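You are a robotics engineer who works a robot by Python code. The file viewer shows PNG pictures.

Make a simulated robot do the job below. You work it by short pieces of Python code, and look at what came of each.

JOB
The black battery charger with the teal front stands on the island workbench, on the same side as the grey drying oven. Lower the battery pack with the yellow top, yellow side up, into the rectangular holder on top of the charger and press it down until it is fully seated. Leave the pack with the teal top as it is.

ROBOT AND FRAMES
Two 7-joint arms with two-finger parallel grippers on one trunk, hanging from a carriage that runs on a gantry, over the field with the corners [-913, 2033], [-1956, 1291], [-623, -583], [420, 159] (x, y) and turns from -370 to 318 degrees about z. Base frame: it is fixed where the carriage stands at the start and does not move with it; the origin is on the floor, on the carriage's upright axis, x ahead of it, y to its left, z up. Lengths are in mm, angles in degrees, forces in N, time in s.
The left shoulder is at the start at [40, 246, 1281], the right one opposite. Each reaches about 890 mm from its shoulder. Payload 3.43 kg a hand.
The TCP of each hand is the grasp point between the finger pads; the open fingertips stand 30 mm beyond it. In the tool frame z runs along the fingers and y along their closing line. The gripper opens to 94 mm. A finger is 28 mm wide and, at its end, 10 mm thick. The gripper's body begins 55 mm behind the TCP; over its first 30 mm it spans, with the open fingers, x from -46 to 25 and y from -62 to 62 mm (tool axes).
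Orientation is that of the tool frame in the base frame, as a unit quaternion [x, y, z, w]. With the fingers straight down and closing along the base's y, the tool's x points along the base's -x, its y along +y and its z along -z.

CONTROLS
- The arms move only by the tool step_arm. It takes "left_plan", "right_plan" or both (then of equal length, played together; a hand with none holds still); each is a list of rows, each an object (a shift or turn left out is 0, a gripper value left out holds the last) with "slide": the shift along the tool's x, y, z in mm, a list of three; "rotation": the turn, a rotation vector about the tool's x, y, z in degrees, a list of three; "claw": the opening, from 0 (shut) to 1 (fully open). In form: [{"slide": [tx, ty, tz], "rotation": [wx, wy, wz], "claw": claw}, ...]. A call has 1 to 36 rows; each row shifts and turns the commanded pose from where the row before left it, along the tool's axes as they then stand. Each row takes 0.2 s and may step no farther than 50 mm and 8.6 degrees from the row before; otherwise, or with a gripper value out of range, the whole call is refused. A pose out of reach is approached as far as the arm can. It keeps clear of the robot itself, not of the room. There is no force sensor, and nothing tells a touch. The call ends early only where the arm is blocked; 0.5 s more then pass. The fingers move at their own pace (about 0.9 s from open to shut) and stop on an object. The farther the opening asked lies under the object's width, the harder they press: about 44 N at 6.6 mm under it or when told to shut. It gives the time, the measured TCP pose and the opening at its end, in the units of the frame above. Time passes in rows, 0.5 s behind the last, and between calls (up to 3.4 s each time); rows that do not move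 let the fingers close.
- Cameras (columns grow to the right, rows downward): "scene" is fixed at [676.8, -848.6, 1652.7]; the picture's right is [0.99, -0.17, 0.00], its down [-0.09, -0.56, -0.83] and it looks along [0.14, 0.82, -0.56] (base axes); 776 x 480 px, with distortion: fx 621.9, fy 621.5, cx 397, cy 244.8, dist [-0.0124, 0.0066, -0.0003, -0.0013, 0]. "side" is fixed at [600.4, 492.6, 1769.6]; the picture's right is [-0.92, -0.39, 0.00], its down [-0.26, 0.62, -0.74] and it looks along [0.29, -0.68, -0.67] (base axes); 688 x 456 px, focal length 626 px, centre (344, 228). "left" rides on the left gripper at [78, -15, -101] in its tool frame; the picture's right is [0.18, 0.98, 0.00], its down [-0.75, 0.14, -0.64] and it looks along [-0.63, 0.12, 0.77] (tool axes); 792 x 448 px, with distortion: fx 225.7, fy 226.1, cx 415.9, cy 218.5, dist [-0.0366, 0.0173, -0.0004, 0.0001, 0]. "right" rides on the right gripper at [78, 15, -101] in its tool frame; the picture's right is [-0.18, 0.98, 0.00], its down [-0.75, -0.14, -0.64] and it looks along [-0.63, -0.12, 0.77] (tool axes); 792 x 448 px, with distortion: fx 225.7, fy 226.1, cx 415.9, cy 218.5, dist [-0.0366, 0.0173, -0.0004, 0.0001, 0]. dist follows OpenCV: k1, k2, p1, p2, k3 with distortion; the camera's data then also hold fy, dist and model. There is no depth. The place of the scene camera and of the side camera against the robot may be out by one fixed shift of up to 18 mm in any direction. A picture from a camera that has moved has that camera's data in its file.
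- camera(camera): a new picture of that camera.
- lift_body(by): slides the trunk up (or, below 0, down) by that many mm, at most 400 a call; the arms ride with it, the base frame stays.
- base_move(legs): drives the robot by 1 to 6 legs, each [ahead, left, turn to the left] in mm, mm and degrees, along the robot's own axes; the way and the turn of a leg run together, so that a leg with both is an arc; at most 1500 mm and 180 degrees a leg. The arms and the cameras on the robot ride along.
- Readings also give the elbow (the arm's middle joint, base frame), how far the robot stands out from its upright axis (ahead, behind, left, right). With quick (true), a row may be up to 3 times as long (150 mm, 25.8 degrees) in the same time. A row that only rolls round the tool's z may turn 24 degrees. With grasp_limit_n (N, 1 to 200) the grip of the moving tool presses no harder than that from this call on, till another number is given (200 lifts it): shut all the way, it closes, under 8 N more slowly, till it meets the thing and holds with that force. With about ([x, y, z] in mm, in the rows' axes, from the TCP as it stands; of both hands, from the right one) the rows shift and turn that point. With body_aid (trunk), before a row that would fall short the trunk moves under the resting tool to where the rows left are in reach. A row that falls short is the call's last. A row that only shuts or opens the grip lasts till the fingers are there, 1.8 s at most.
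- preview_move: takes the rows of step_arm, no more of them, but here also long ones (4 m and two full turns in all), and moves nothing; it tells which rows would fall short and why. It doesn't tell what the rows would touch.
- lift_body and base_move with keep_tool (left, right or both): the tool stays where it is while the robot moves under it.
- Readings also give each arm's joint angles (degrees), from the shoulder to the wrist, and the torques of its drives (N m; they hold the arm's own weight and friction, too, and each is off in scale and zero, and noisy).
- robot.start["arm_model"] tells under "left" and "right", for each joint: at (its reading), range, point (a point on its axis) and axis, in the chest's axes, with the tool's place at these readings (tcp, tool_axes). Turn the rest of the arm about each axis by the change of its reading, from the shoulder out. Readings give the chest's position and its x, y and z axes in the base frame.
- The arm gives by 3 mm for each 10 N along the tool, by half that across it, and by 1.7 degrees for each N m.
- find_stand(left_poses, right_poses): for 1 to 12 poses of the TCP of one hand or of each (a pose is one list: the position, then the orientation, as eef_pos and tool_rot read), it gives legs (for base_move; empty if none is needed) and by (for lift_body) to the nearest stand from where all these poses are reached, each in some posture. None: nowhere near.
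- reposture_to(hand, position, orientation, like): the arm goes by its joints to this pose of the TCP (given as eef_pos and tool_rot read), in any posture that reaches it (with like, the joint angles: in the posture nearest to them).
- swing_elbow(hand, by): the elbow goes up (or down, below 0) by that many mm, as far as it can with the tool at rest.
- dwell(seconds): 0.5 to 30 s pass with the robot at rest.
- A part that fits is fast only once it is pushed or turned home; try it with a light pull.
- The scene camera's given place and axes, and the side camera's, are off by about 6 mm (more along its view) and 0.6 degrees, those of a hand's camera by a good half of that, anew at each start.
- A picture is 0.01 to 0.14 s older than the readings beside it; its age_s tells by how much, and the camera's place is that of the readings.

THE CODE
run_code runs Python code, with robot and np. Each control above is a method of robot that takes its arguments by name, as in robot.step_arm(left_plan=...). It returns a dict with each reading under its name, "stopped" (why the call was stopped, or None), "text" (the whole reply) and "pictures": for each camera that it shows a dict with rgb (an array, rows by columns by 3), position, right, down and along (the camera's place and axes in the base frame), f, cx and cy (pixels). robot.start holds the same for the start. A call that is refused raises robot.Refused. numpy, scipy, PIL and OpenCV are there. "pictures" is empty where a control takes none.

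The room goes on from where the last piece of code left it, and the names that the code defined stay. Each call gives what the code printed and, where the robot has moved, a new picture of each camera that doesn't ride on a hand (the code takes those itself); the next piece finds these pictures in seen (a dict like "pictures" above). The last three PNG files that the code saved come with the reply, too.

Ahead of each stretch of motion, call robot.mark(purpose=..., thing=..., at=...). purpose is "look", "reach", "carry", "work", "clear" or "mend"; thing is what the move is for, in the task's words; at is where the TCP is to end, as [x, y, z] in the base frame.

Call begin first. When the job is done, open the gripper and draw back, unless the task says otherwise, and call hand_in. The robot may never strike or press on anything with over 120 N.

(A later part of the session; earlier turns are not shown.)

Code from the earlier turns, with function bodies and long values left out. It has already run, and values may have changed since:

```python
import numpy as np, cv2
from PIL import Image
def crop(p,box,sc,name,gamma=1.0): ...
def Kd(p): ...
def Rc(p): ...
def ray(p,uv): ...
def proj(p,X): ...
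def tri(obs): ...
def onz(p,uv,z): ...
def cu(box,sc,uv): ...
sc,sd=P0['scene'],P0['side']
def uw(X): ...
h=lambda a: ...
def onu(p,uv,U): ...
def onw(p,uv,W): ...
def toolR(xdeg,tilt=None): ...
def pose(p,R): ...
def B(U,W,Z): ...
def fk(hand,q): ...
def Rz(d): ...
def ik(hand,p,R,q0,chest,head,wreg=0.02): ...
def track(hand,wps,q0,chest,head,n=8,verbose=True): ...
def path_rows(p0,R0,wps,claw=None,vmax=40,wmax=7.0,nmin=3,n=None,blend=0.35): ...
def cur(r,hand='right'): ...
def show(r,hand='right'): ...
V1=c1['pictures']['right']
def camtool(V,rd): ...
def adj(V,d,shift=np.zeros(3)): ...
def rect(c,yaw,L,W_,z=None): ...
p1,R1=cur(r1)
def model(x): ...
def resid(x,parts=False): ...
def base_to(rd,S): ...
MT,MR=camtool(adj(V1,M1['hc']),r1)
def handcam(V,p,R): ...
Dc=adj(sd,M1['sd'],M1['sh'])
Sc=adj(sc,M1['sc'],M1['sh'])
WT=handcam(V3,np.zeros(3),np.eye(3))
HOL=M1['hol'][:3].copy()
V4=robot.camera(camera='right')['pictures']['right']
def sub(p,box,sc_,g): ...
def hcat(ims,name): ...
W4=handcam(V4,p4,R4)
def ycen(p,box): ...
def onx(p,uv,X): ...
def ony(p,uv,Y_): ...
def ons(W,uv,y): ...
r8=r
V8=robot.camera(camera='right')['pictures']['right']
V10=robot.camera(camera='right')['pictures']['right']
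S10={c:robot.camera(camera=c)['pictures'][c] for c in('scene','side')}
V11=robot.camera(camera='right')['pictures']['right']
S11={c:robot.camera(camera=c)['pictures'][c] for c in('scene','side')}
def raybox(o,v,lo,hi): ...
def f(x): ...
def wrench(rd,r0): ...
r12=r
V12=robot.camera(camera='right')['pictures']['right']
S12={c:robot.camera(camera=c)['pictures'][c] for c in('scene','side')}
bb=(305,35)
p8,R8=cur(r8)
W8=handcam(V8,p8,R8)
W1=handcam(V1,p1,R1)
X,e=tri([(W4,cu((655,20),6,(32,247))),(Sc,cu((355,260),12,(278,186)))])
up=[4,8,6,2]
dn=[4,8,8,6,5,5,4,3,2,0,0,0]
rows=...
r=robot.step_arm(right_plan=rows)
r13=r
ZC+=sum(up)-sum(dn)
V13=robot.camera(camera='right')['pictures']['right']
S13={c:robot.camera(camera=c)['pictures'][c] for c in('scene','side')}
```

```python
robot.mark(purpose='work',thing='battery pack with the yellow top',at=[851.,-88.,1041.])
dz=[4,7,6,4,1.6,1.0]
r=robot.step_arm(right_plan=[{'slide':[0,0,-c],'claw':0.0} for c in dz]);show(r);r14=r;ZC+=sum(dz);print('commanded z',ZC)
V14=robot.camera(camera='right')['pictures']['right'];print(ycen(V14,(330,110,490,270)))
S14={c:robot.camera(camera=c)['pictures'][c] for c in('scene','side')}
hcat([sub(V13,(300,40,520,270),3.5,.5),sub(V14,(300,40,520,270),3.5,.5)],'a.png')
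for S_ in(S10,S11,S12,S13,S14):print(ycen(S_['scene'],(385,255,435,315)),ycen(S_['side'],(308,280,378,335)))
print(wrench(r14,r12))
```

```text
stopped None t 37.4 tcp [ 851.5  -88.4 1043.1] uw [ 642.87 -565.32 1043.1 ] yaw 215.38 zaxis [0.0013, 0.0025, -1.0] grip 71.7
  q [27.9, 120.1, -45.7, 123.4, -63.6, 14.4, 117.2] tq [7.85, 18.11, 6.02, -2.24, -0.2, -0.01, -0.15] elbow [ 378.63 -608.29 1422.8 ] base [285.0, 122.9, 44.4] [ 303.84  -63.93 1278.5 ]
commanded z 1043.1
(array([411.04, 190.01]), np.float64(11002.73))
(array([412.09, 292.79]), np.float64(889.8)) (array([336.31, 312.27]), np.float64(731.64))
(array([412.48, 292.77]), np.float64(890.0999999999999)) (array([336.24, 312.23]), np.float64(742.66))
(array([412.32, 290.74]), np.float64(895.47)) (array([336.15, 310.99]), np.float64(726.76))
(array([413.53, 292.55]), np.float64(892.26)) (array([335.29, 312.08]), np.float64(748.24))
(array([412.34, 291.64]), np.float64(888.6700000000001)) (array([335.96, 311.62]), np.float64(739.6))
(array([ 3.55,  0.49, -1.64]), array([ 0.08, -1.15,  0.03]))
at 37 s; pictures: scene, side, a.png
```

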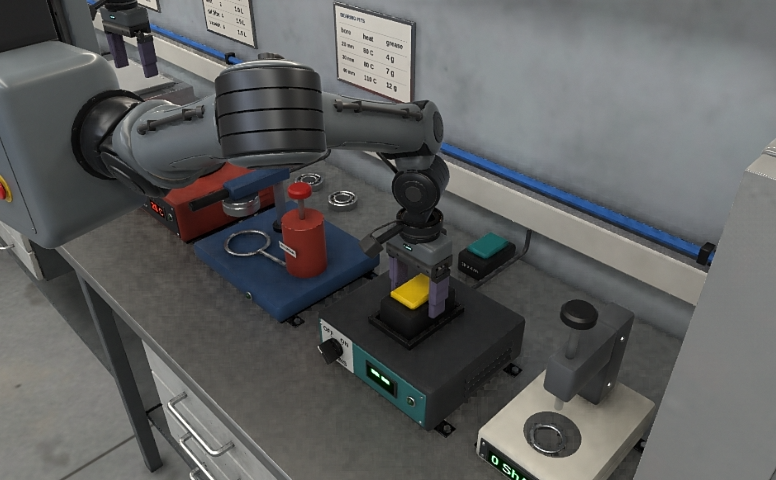

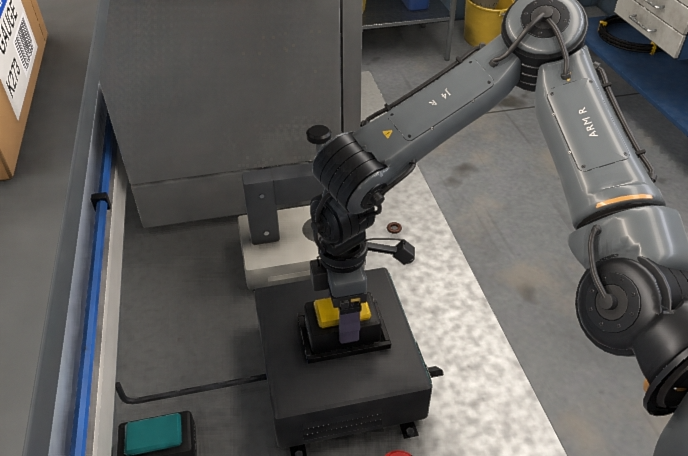

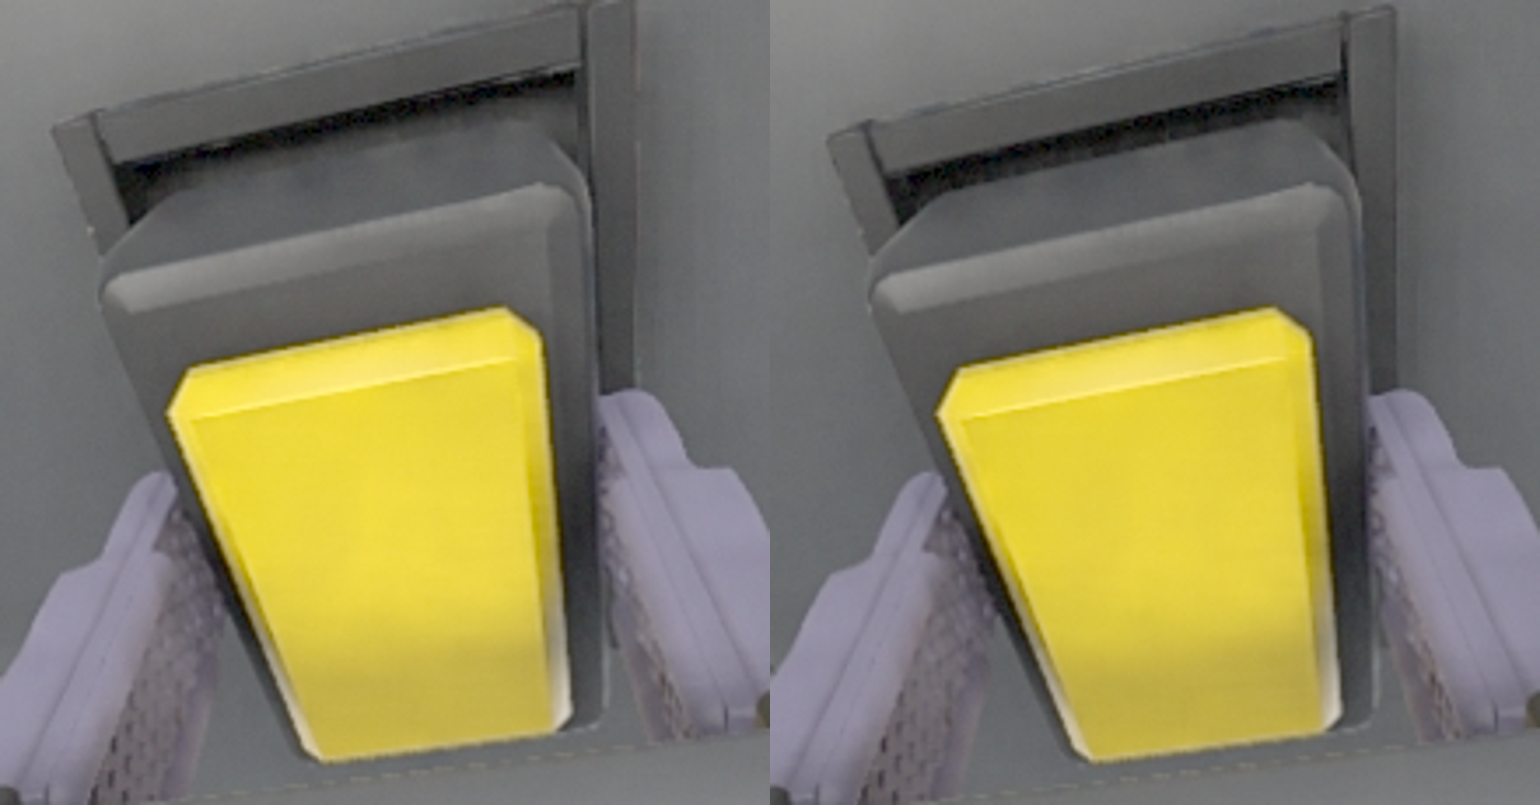

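```python
def shift(A,Bp,box,pad=10):
    g=lambda p:cv2.GaussianBlur(np.log(cv2.cvtColor(p['rgb'],cv2.COLOR_RGB2GRAY).astype(np.float32)+10),(0,0),0.8)
    a=g(A)[box[1]:box[3],box[0]:box[2]];b=g(Bp)
    M=np.array([[1,0,box[0]],[0,1,box[1]]],np.float32)
    _,M=cv2.findTransformECC(a,b,M,cv2.MOTION_TRANSLATION,(3,200,1e-6),None,1)
    return M[:,2]-box[:2]
def gauge(V):
    l=shift(V11,V,(306,62,346,96));r_=shift(V11,V,(455,32,492,66))
    l2=shift(V11,V,(60,110,180,215));r2_=shift(V11,V,(570,160,660,230))
    return 'holder %.2f px  wide %.2f px'%((r_-l)[0],(r2_-l2)[0]),l,r_
Image.fromarray(V11['rgb']).save('a.png')
for nm,V in(('seat18',V10),('free3.6',V12),('seat70',V13),('free2.2',V14)):print(nm,gauge(V))
```

```text
seat18 ('holder -0.51 px  wide -0.93 px', array([-0.01,  1.2 ]), array([-0.52,  2.14]))
free3.6 ('holder -2.93 px  wide -4.93 px', array([ 0.32, -1.29]), array([-2.61, -0.13]))
seat70 ('holder 1.47 px  wide 4.13 px', array([-0.23, -3.2 ]), array([ 1.24, -1.61]))
free2.2 ('holder -1.41 px  wide -2.74 px', array([ 0.48, -0.38]), array([-0.93,  0.81]))
at 37 s; pictures: a.png
```

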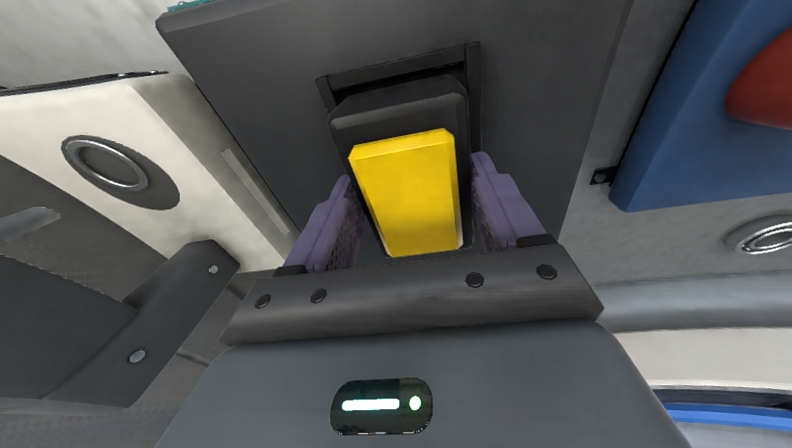

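```python
def gauge2(V):
    l=shift(V11,V,(306,62,346,96));r_=shift(V11,V,(455,32,492,66))
    a0=np.array(cu(bb,8,(150,400)));b0=np.array(cu(bb,8,(1345,125)))
    wd=lambda a,b:np.linalg.norm(onz(WT,a,51)-onz(WT,b,51))
    k=wd(a0,b0)/wd(a0+l,b0+r_);z=(51-MT[2])*k+MT[2]
    return round(z-51,2),((onz(WT,a0+l,z)+onz(WT,b0+r_,z))-(onz(WT,a0,51)+onz(WT,b0,51)))[:2]/2
for nm,V in(('seat18',V10),('free3.6',V12),('seat70',V13),('free2.2',V14)):print(nm,gauge2(V))
```

```text
seat18 (np.float64(0.05), array([-0.74, -0.29]))
free3.6 (np.float64(3.26), array([ 0.17, -0.78]))
seat70 (np.float64(-0.17), array([1.07, 0.64]))
free2.2 (np.float64(1.51), array([-0.2 , -0.22]))
at 37 s; pictures: none, as the robot has not moved
```

```python
robot.mark(purpose='work',thing='battery pack with the yellow top',at=[850.5,-87.5,1041.])
up=[7,15,20,15,7,0];dn=[7,16,18,12,7,5,5,4,4,2,0,0]
cx=[0,0,0,0,0,0,.15,.2,.2,.1,0,0];cy=[0,0,0,0,0,0,.15,.2,.2,.1,0,0]
rows=[{'slide':[0,0,-c],'claw':0.0} for c in up]+[{'slide':[a,b,c],'claw':0.0} for a,b,c in zip(cx,cy,dn)]
r=robot.step_arm(right_plan=rows);show(r);r15=r;ZC+=sum(up)-sum(dn);print('commanded z',ZC)
V15=robot.camera(camera='right')['pictures']['right'];print('pressed',gauge2(V15),wrench(r15,r14))
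if r['stopped'] is None and abs(gauge2(V15)[0])<0.8:
    dz=[4,6,3.5,1.5,1.0]
    r=robot.step_arm(right_plan=[{'slide':[-a,-a,-c],'claw':0.0} for a,c in zip([.15,.25,.15,.1,0],dz)]);show(r);r16=r;ZC+=sum(dz);print('commanded z',ZC)
    V16=robot.camera(camera='right')['pictures']['right'];print('pulled',gauge2(V16),wrench(r16,r14),ycen(V16,(330,110,490,270)))
    hcat([sub(V15,(300,30,520,270),3.5,.5),sub(V16,(300,30,520,270),3.5,.5)],'a.png')
```

```text
stopped None t 41.1 tcp [ 852.7  -87.7 1041.3] uw [ 644.26 -565.44 1041.3 ] yaw 215.38 zaxis [0.0026, 0.005, -1.0] grip 71.9
  q [28.4, 119.6, -46.3, 123.3, -63.5, 14.0, 117.2] tq [-0.23, 10.38, -1.07, -1.69, 0.34, -1.26, -0.36] elbow [ 380.99 -612.91 1419.7 ] base [285.0, 122.9, 44.4] [ 304.48  -65.61 1279.8 ]
commanded z 1027.1
pressed (np.float64(-0.42), array([1.18, 0.46])) (array([-8.01, -4.61, 34.51]), array([-0.07,  1.36, -0.21]))
stopped None t 42.6 tcp [ 850.5  -88.9 1043.1] uw [ 641.77 -565.14 1043.1 ] yaw 215.38 zaxis [0.0013, 0.0025, -1.0] grip 71.0
  q [28.4, 120.0, -45.8, 123.5, -64.1, 14.4, 117.2] tq [8.37, 18.2, 5.96, -2.12, -0.14, 0.01, -0.15] elbow [ 380.74 -611.01 1421.6 ] base [285.0, 122.9, 44.4] [ 303.57  -63.61 1279.8 ]
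commanded z 1043.1
pulled (np.float64(2.23), array([-0.33, -0.39])) (array([ 1.72,  0.04, -0.47]), array([-0.1 , -0.59,  0.  ])) (array([410.96, 190.03]), np.float64(10949.05))
at 43 s; pictures: scene, side, a.png
```

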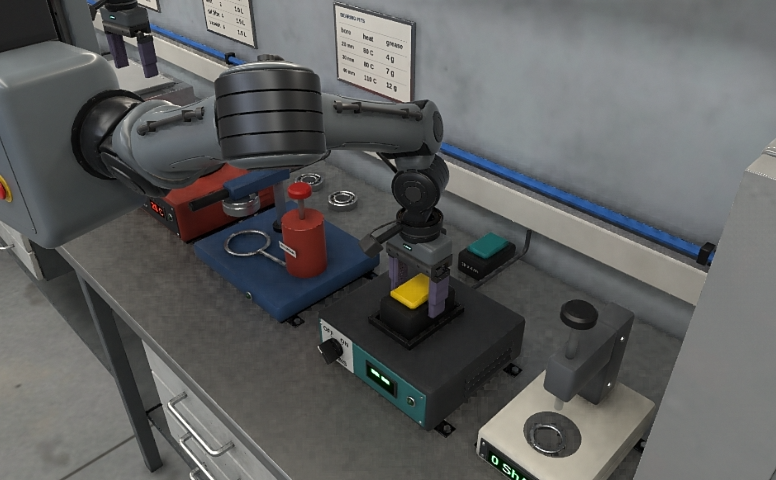

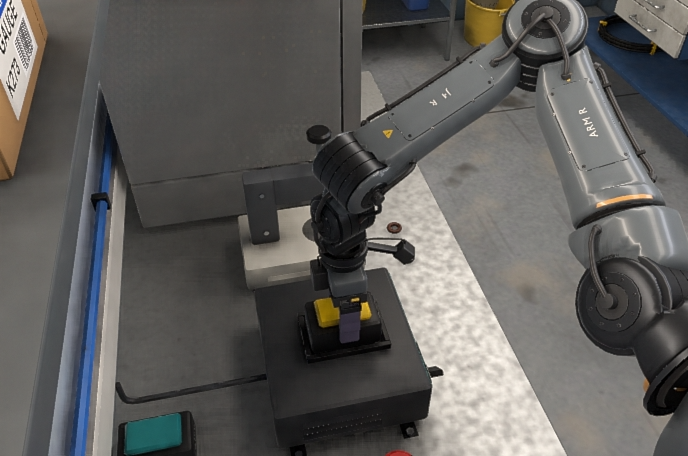

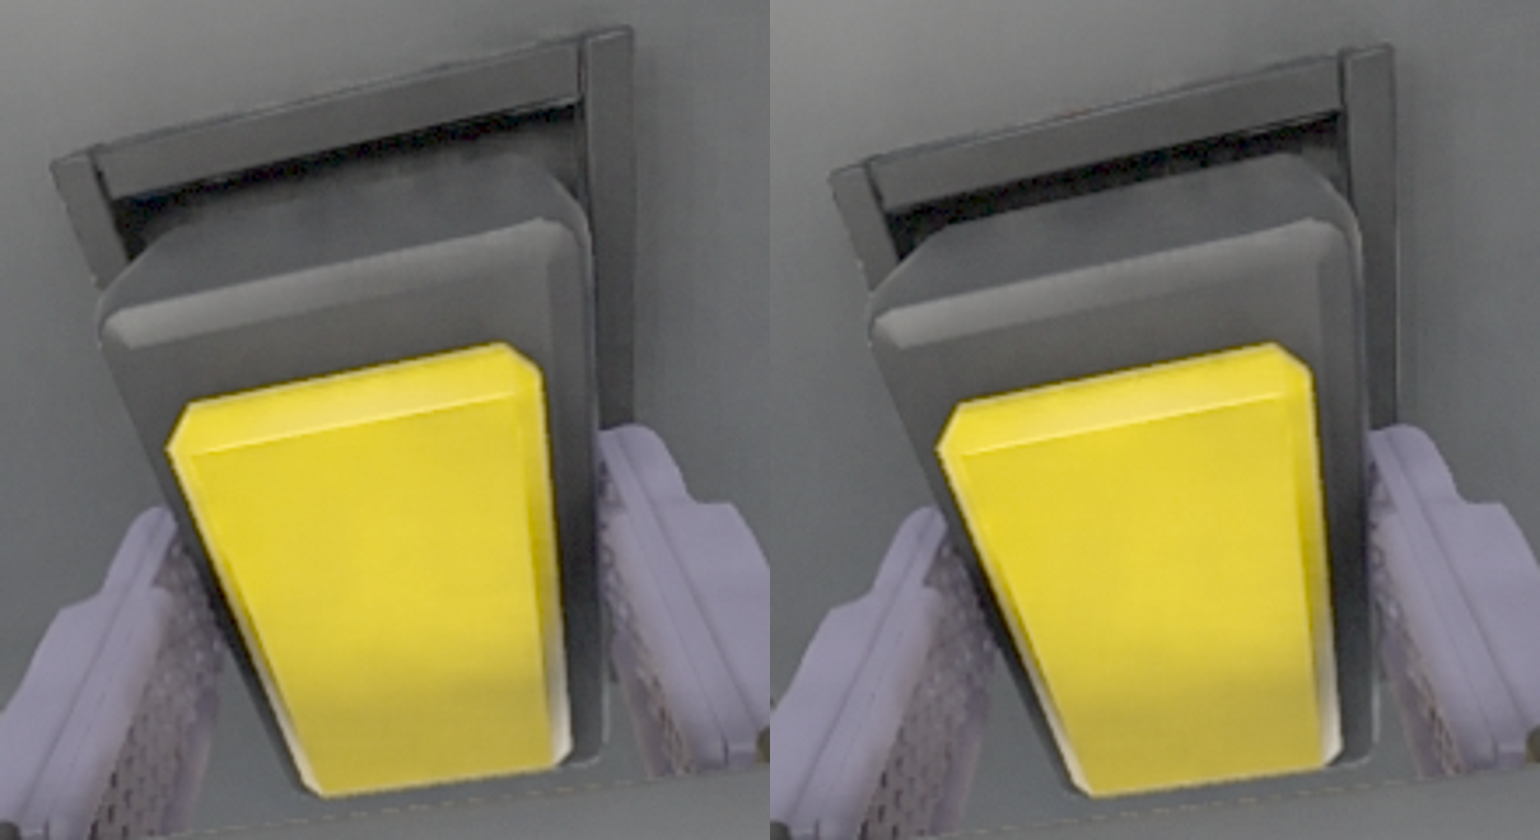

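```python
robot.mark(purpose='work',thing='battery pack with the yellow top',at=[850.5,-87.5,1041.])
up=[6,13,13,6];dn=[6,13,11,6,4,3,4,4,3,2,0]
cx=[0,0,0,0,0,.1,.2,.2,.1,.05,0]
rows=[{'slide':[0,0,-c],'claw':0.0} for c in up]+[{'slide':[a,a,c],'claw':0.0} for a,c in zip(cx,dn)]
r=robot.step_arm(right_plan=rows);show(r);r17=r;ZC+=sum(up)-sum(dn);print('commanded z',ZC)
V17=robot.camera(camera='right')['pictures']['right'];print('pressed',gauge2(V17),wrench(r17,r16))
S17={c:robot.camera(camera=c)['pictures'][c] for c in('scene','side')}
hcat([sub(S17['scene'],(360,250,475,360),7,.45),sub(S17['side'],(290,265,400,375),7,.45)],'b.png')
```

```text
stopped None t 45.7 tcp [ 852.4  -88.3 1040.4] uw [ 643.66 -565.76 1040.4 ] yaw 215.64 zaxis [0.0039, 0.0075, -1.0] grip 71.6
  q [28.7, 119.6, -46.6, 123.5, -63.5, 13.8, 117.1] tq [-3.08, 8.04, -1.91, -0.71, 0.03, -2.19, -0.06] elbow [ 377.9  -614.15 1419.9 ] base [284.9, 122.9, 44.4] [ 304.2   -65.66 1279.8 ]
commanded z 1025.1
pressed (np.float64(-0.66), array([1.14, 0.54])) (array([-16.27,   0.41,  43.74]), array([2.54, 3.97, 0.09]))
at 46 s; pictures: scene, side, b.png
```

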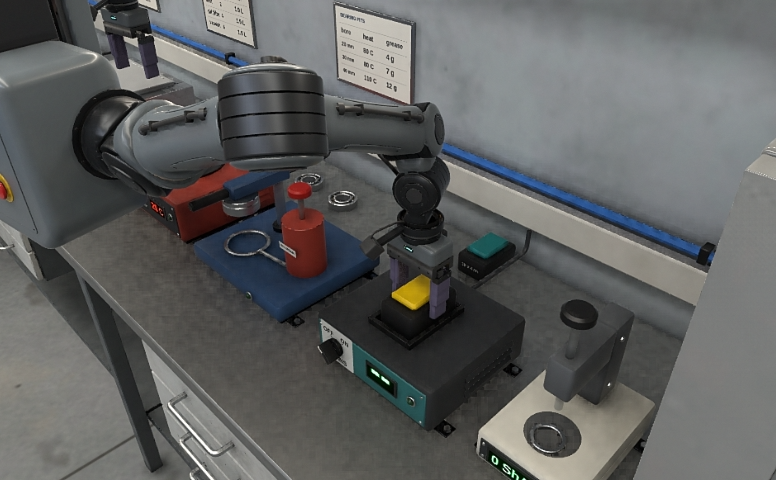

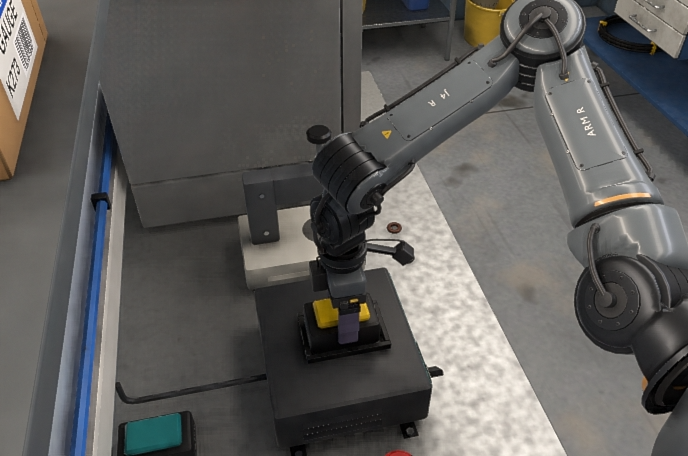

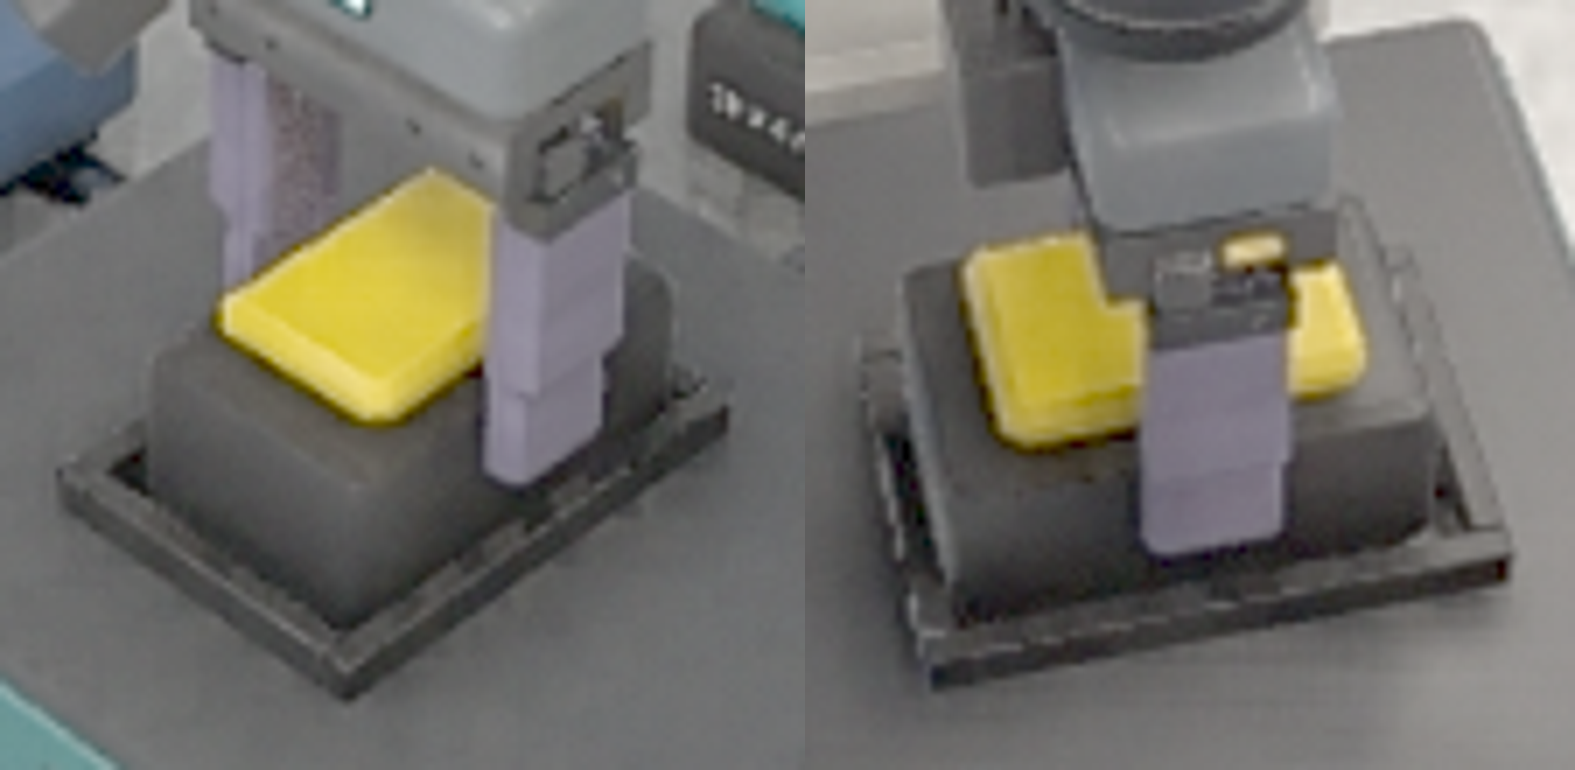

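```python
robot.mark(purpose='clear',thing='battery pack with the yellow top',at=[790.,-125.,1160.])
dz=np.array([3,5,4,2.]);lat=np.array([-1.9,-1.2])
r=robot.step_arm(right_plan=[{'slide':[float(lat[0]*c/14),float(lat[1]*c/14),float(-c)],'claw':0.0} for c in dz]);show(r);r18=r;ZC+=dz.sum();print('commanded z',ZC)
V18=robot.camera(camera='right')['pictures']['right'];print('eased',gauge2(V18),wrench(r18,r16))
S18={c:robot.camera(camera=c)['pictures'][c] for c in('scene','side')}
for S_ in(S10,S11,S13,S17,S18):print(ycen(S_['scene'],(385,255,435,315)),ycen(S_['side'],(308,280,378,335)))
hcat([sub(V17,(300,30,520,270),3.5,.5),sub(V18,(300,30,520,270),3.5,.5)],'a.png')
```

```text
stopped None t 46.8 tcp [ 853.   -88.1 1041.1] uw [ 644.27 -565.94 1041.1 ] yaw 215.38 zaxis [0.0058, 0.0081, -1.0] grip 71.7
  q [28.8, 119.7, -46.5, 123.2, -63.7, 13.9, 116.9] tq [5.77, 16.19, 5.48, -2.4, -0.47, 0.32, -0.19] elbow [ 377.9  -614.15 1419.9 ] base [285.0, 122.8, 44.4] [ 304.89  -64.18 1278.7 ]
commanded z 1039.1
eased (np.float64(-0.66), array([0.91, 0.77])) (array([-9.96, -0.1 ,  4.9 ]), array([ 0.19,  3.59, -0.04]))
(array([412.09, 292.79]), np.float64(889.8)) (array([336.31, 312.27]), np.float64(731.64))
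(array([412.48, 292.77]), np.float64(890.0999999999999)) (array([336.24, 312.23]), np.float64(742.66))
(array([413.53, 292.55]), np.float64(892.26)) (array([335.29, 312.08]), np.float64(748.24))
(array([413.23, 292.58]), np.float64(887.53)) (array([334.87, 312.22]), np.float64(747.3100000000001))
(array([413.26, 292.76]), np.float64(885.14)) (array([335.05, 312.01]), np.float64(743.88))
at 47 s; pictures: scene, side, a.png
```

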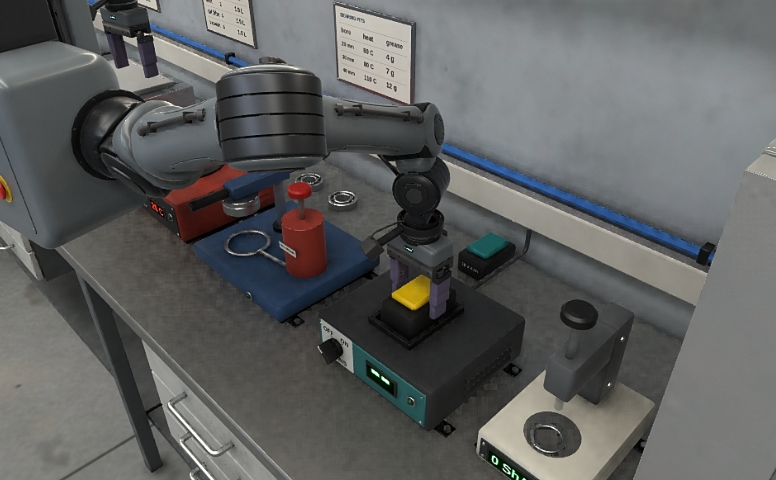

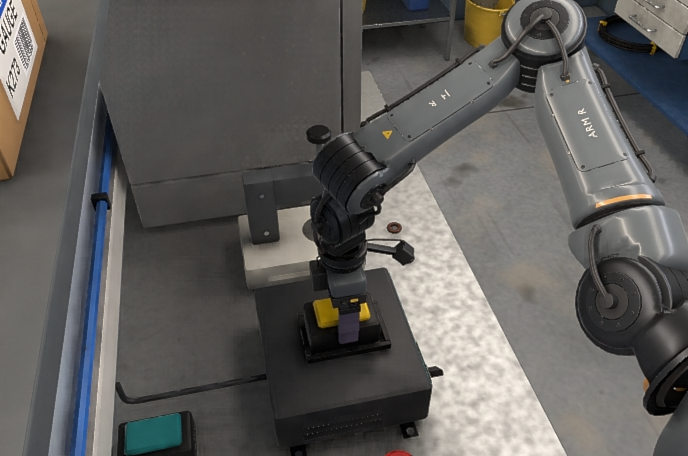

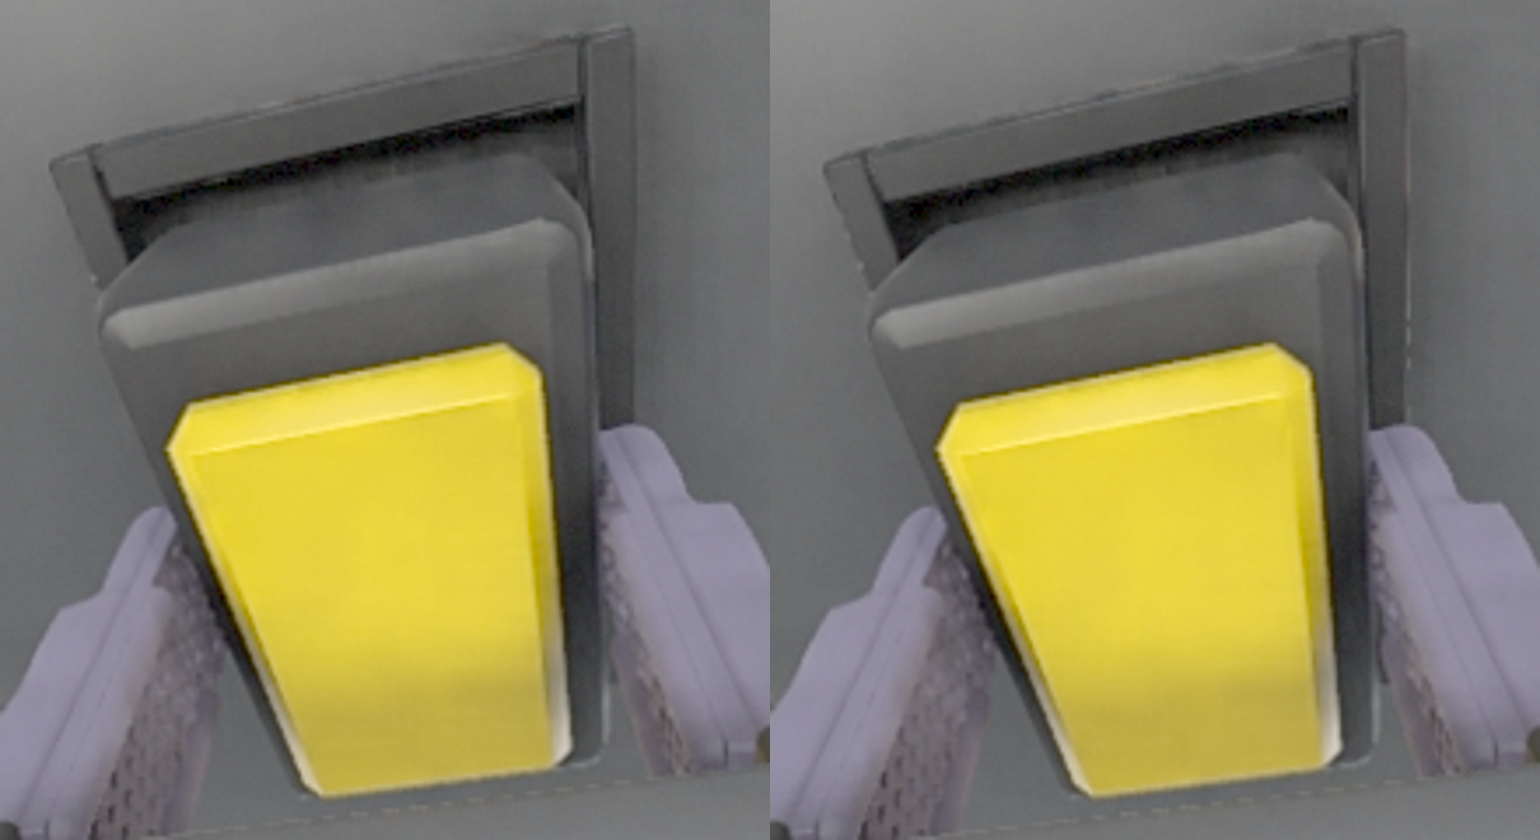

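```python
end=B(590,-580,1165)
robot.mark(purpose='clear',thing='battery pack with the yellow top',at=end.tolist())
r=robot.step_arm(right_plan=[{'claw':1.0}]);show(r)
if r['right_grip_width']>88:
    p_,R_=cur(r)
    rows,ps=path_rows(p_,R_,[(p_+[0,0,95],R_),(end,R_)],claw=1.0,vmax=32)
    pv=robot.preview_move(right_plan=rows)['text'];print(len(rows),pv)
    if 'every row' in pv:
        r=robot.step_arm(right_plan=rows);show(r)
r19=r
V19=robot.camera(camera='right')['pictures']['right']
S19={c:robot.camera(camera=c)['pictures'][c] for c in('scene','side')}
hcat([sub(S19['scene'],(360,250,475,360),7,.45),sub(S19['side'],(290,265,400,375),7,.45)],'b.png')
crop(V19,(330,80,530,260),5,'a.png',0.5)
```

```text
stopped None t 47.8 tcp [ 851.8  -87.8 1038.2] uw [ 643.46 -565.   1038.2 ] yaw 215.53 zaxis [0.0032, 0.0031, -1.0] grip 93.6
  q [28.4, 119.3, -46.4, 123.2, -63.8, 13.6, 117.1] tq [6.23, 16.6, 5.04, -1.43, -0.16, 0.01, -0.19] elbow [ 379.4  -612.03 1417.7 ] base [285.0, 122.9, 44.4] [ 304.97  -64.24 1278.9 ]
8 every row is in reach
stopped None t 49.9 tcp [ 816.5 -132.7 1166.8] uw [ 588.68 -581.15 1166.8 ] yaw 215.53 zaxis [0.0051, 0.0037, -1.0] grip 93.6
  q [38.5, 137.0, -41.5, 126.5, -72.6, 31.8, 109.2] tq [0.48, 12.98, 4.41, -4.33, -0.23, 0.13, -0.12] elbow [ 294.76 -562.3  1479.9 ] base [285.0, 122.9, 44.4] [ 303.74  -64.59 1281.2 ]
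at 50 s; pictures: scene, side, b.png, a.png
```

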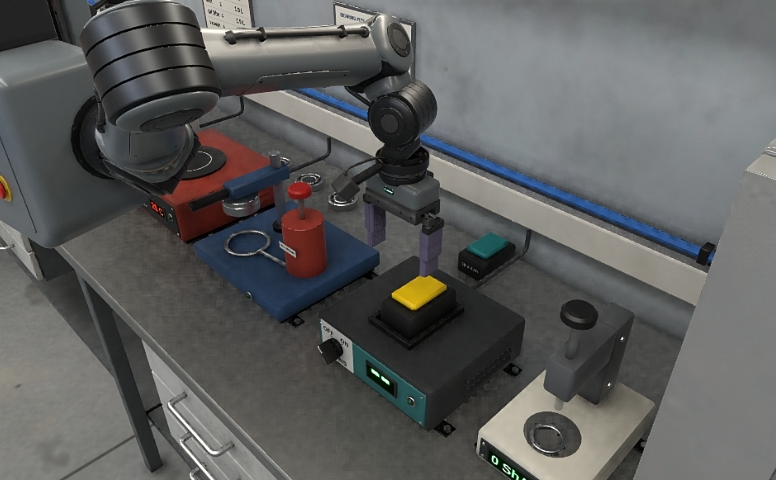

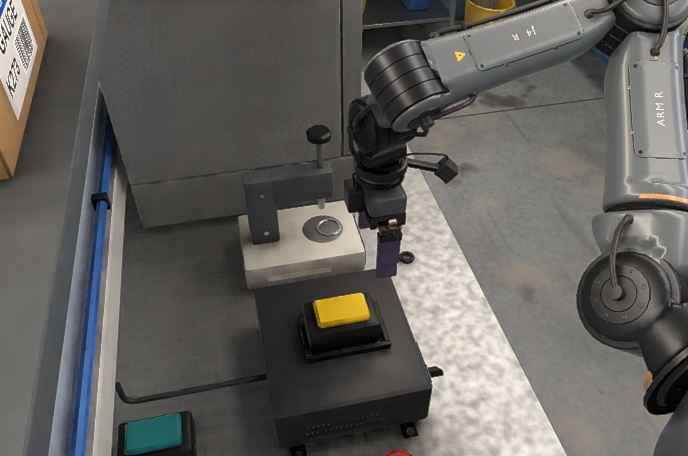

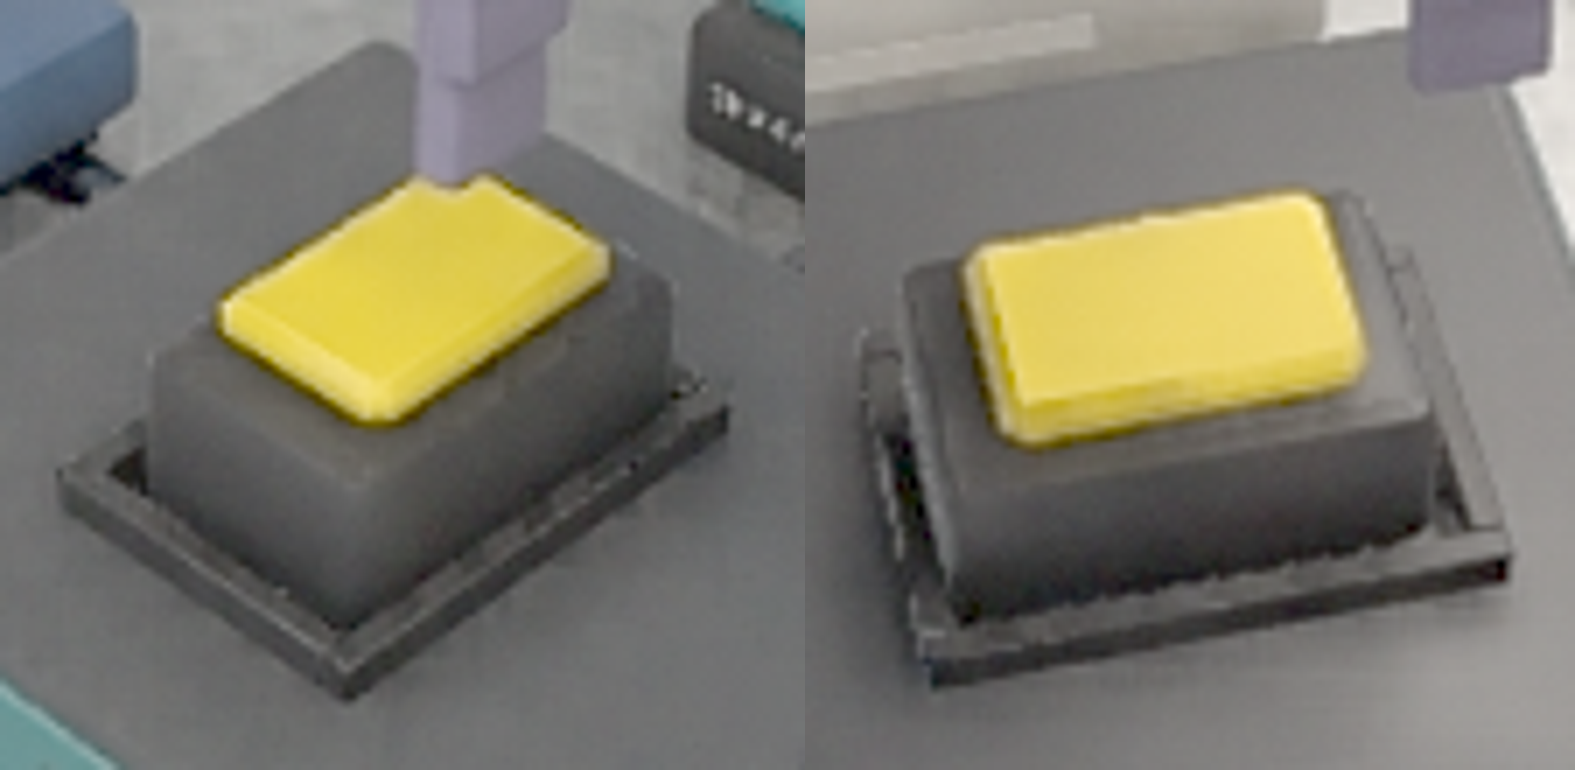

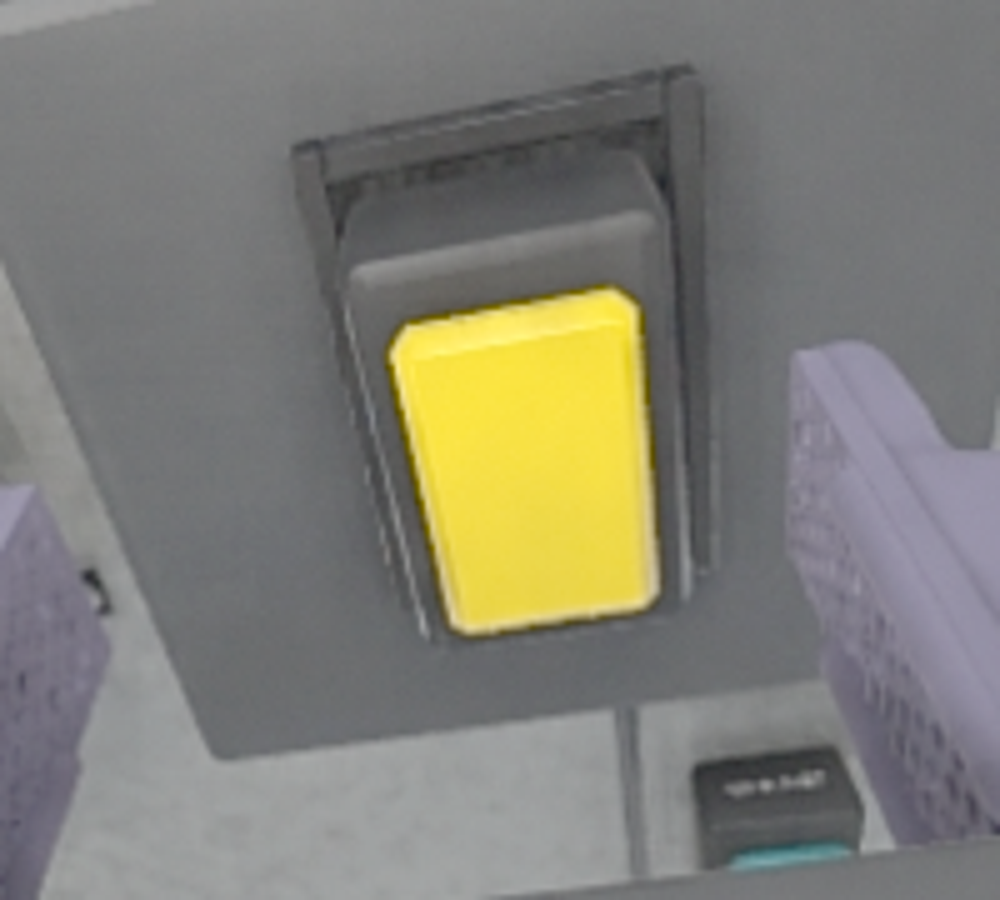

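```python
print('cap shift px, pressed -> released',shift(S17['scene'],S19['scene'],(386,288,422,315)),shift(S17['side'],S19['side'],(308,297,328,332)))
for nm,c,P_,bx_ in(('teal','scene',sc,(458,230,516,278)),('knob','scene',sc,(316,330,356,370)),('ring','scene',sc,(522,415,580,460)),('tester knob','scene',sc,(560,298,600,335)),('red pump','scene',sc,(282,180,326,280)),('o-ring','side',sd,(402,250,416,266)),('teal','side',sd,(120,410,196,445))):
    print(nm,c,shift(P_,S19[c],bx_))
X,e=tri([(Sc,cu((360,250),7,(380,385))),(Dc,cu((290,265),7,(1305-805,205)))]);print('cap corner',X,e)
X,e=tri([(Sc,cu((360,250),7,(592,248))),(Dc,cu((290,265),7,(990-805,255)))]);print('cap corner',X,e)
X,e=tri([(Sc,cu((360,250),7,(238,297))),(Dc,cu((290,265),7,(1340-805,345)))]);print('cap corner',X,e)
```

```text
cap shift px, pressed -> released [0.21 0.14] [ 0.4 -0.1]
teal scene [-0.04 -0.03]
knob scene [-0.02 -0.08]
ring scene [-0.03 -0.01]
tester knob scene [-0.01 -0.01]
red pump scene [-0.02 -0.07]
o-ring side [-0.01  0.02]
teal side [-0.07  0.07]
cap corner [ 837.08 -125.07 1037.84] [1.0, 1.0]
cap corner [ 895.38  -84.38 1037.74] [0.3, 0.3]
cap corner [ 812.98  -89.51 1038.49] [0.8, 0.8]
at 50 s; pictures: none, as the robot has not moved
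```

Request:
hand_in()

```text
Handed in.
```

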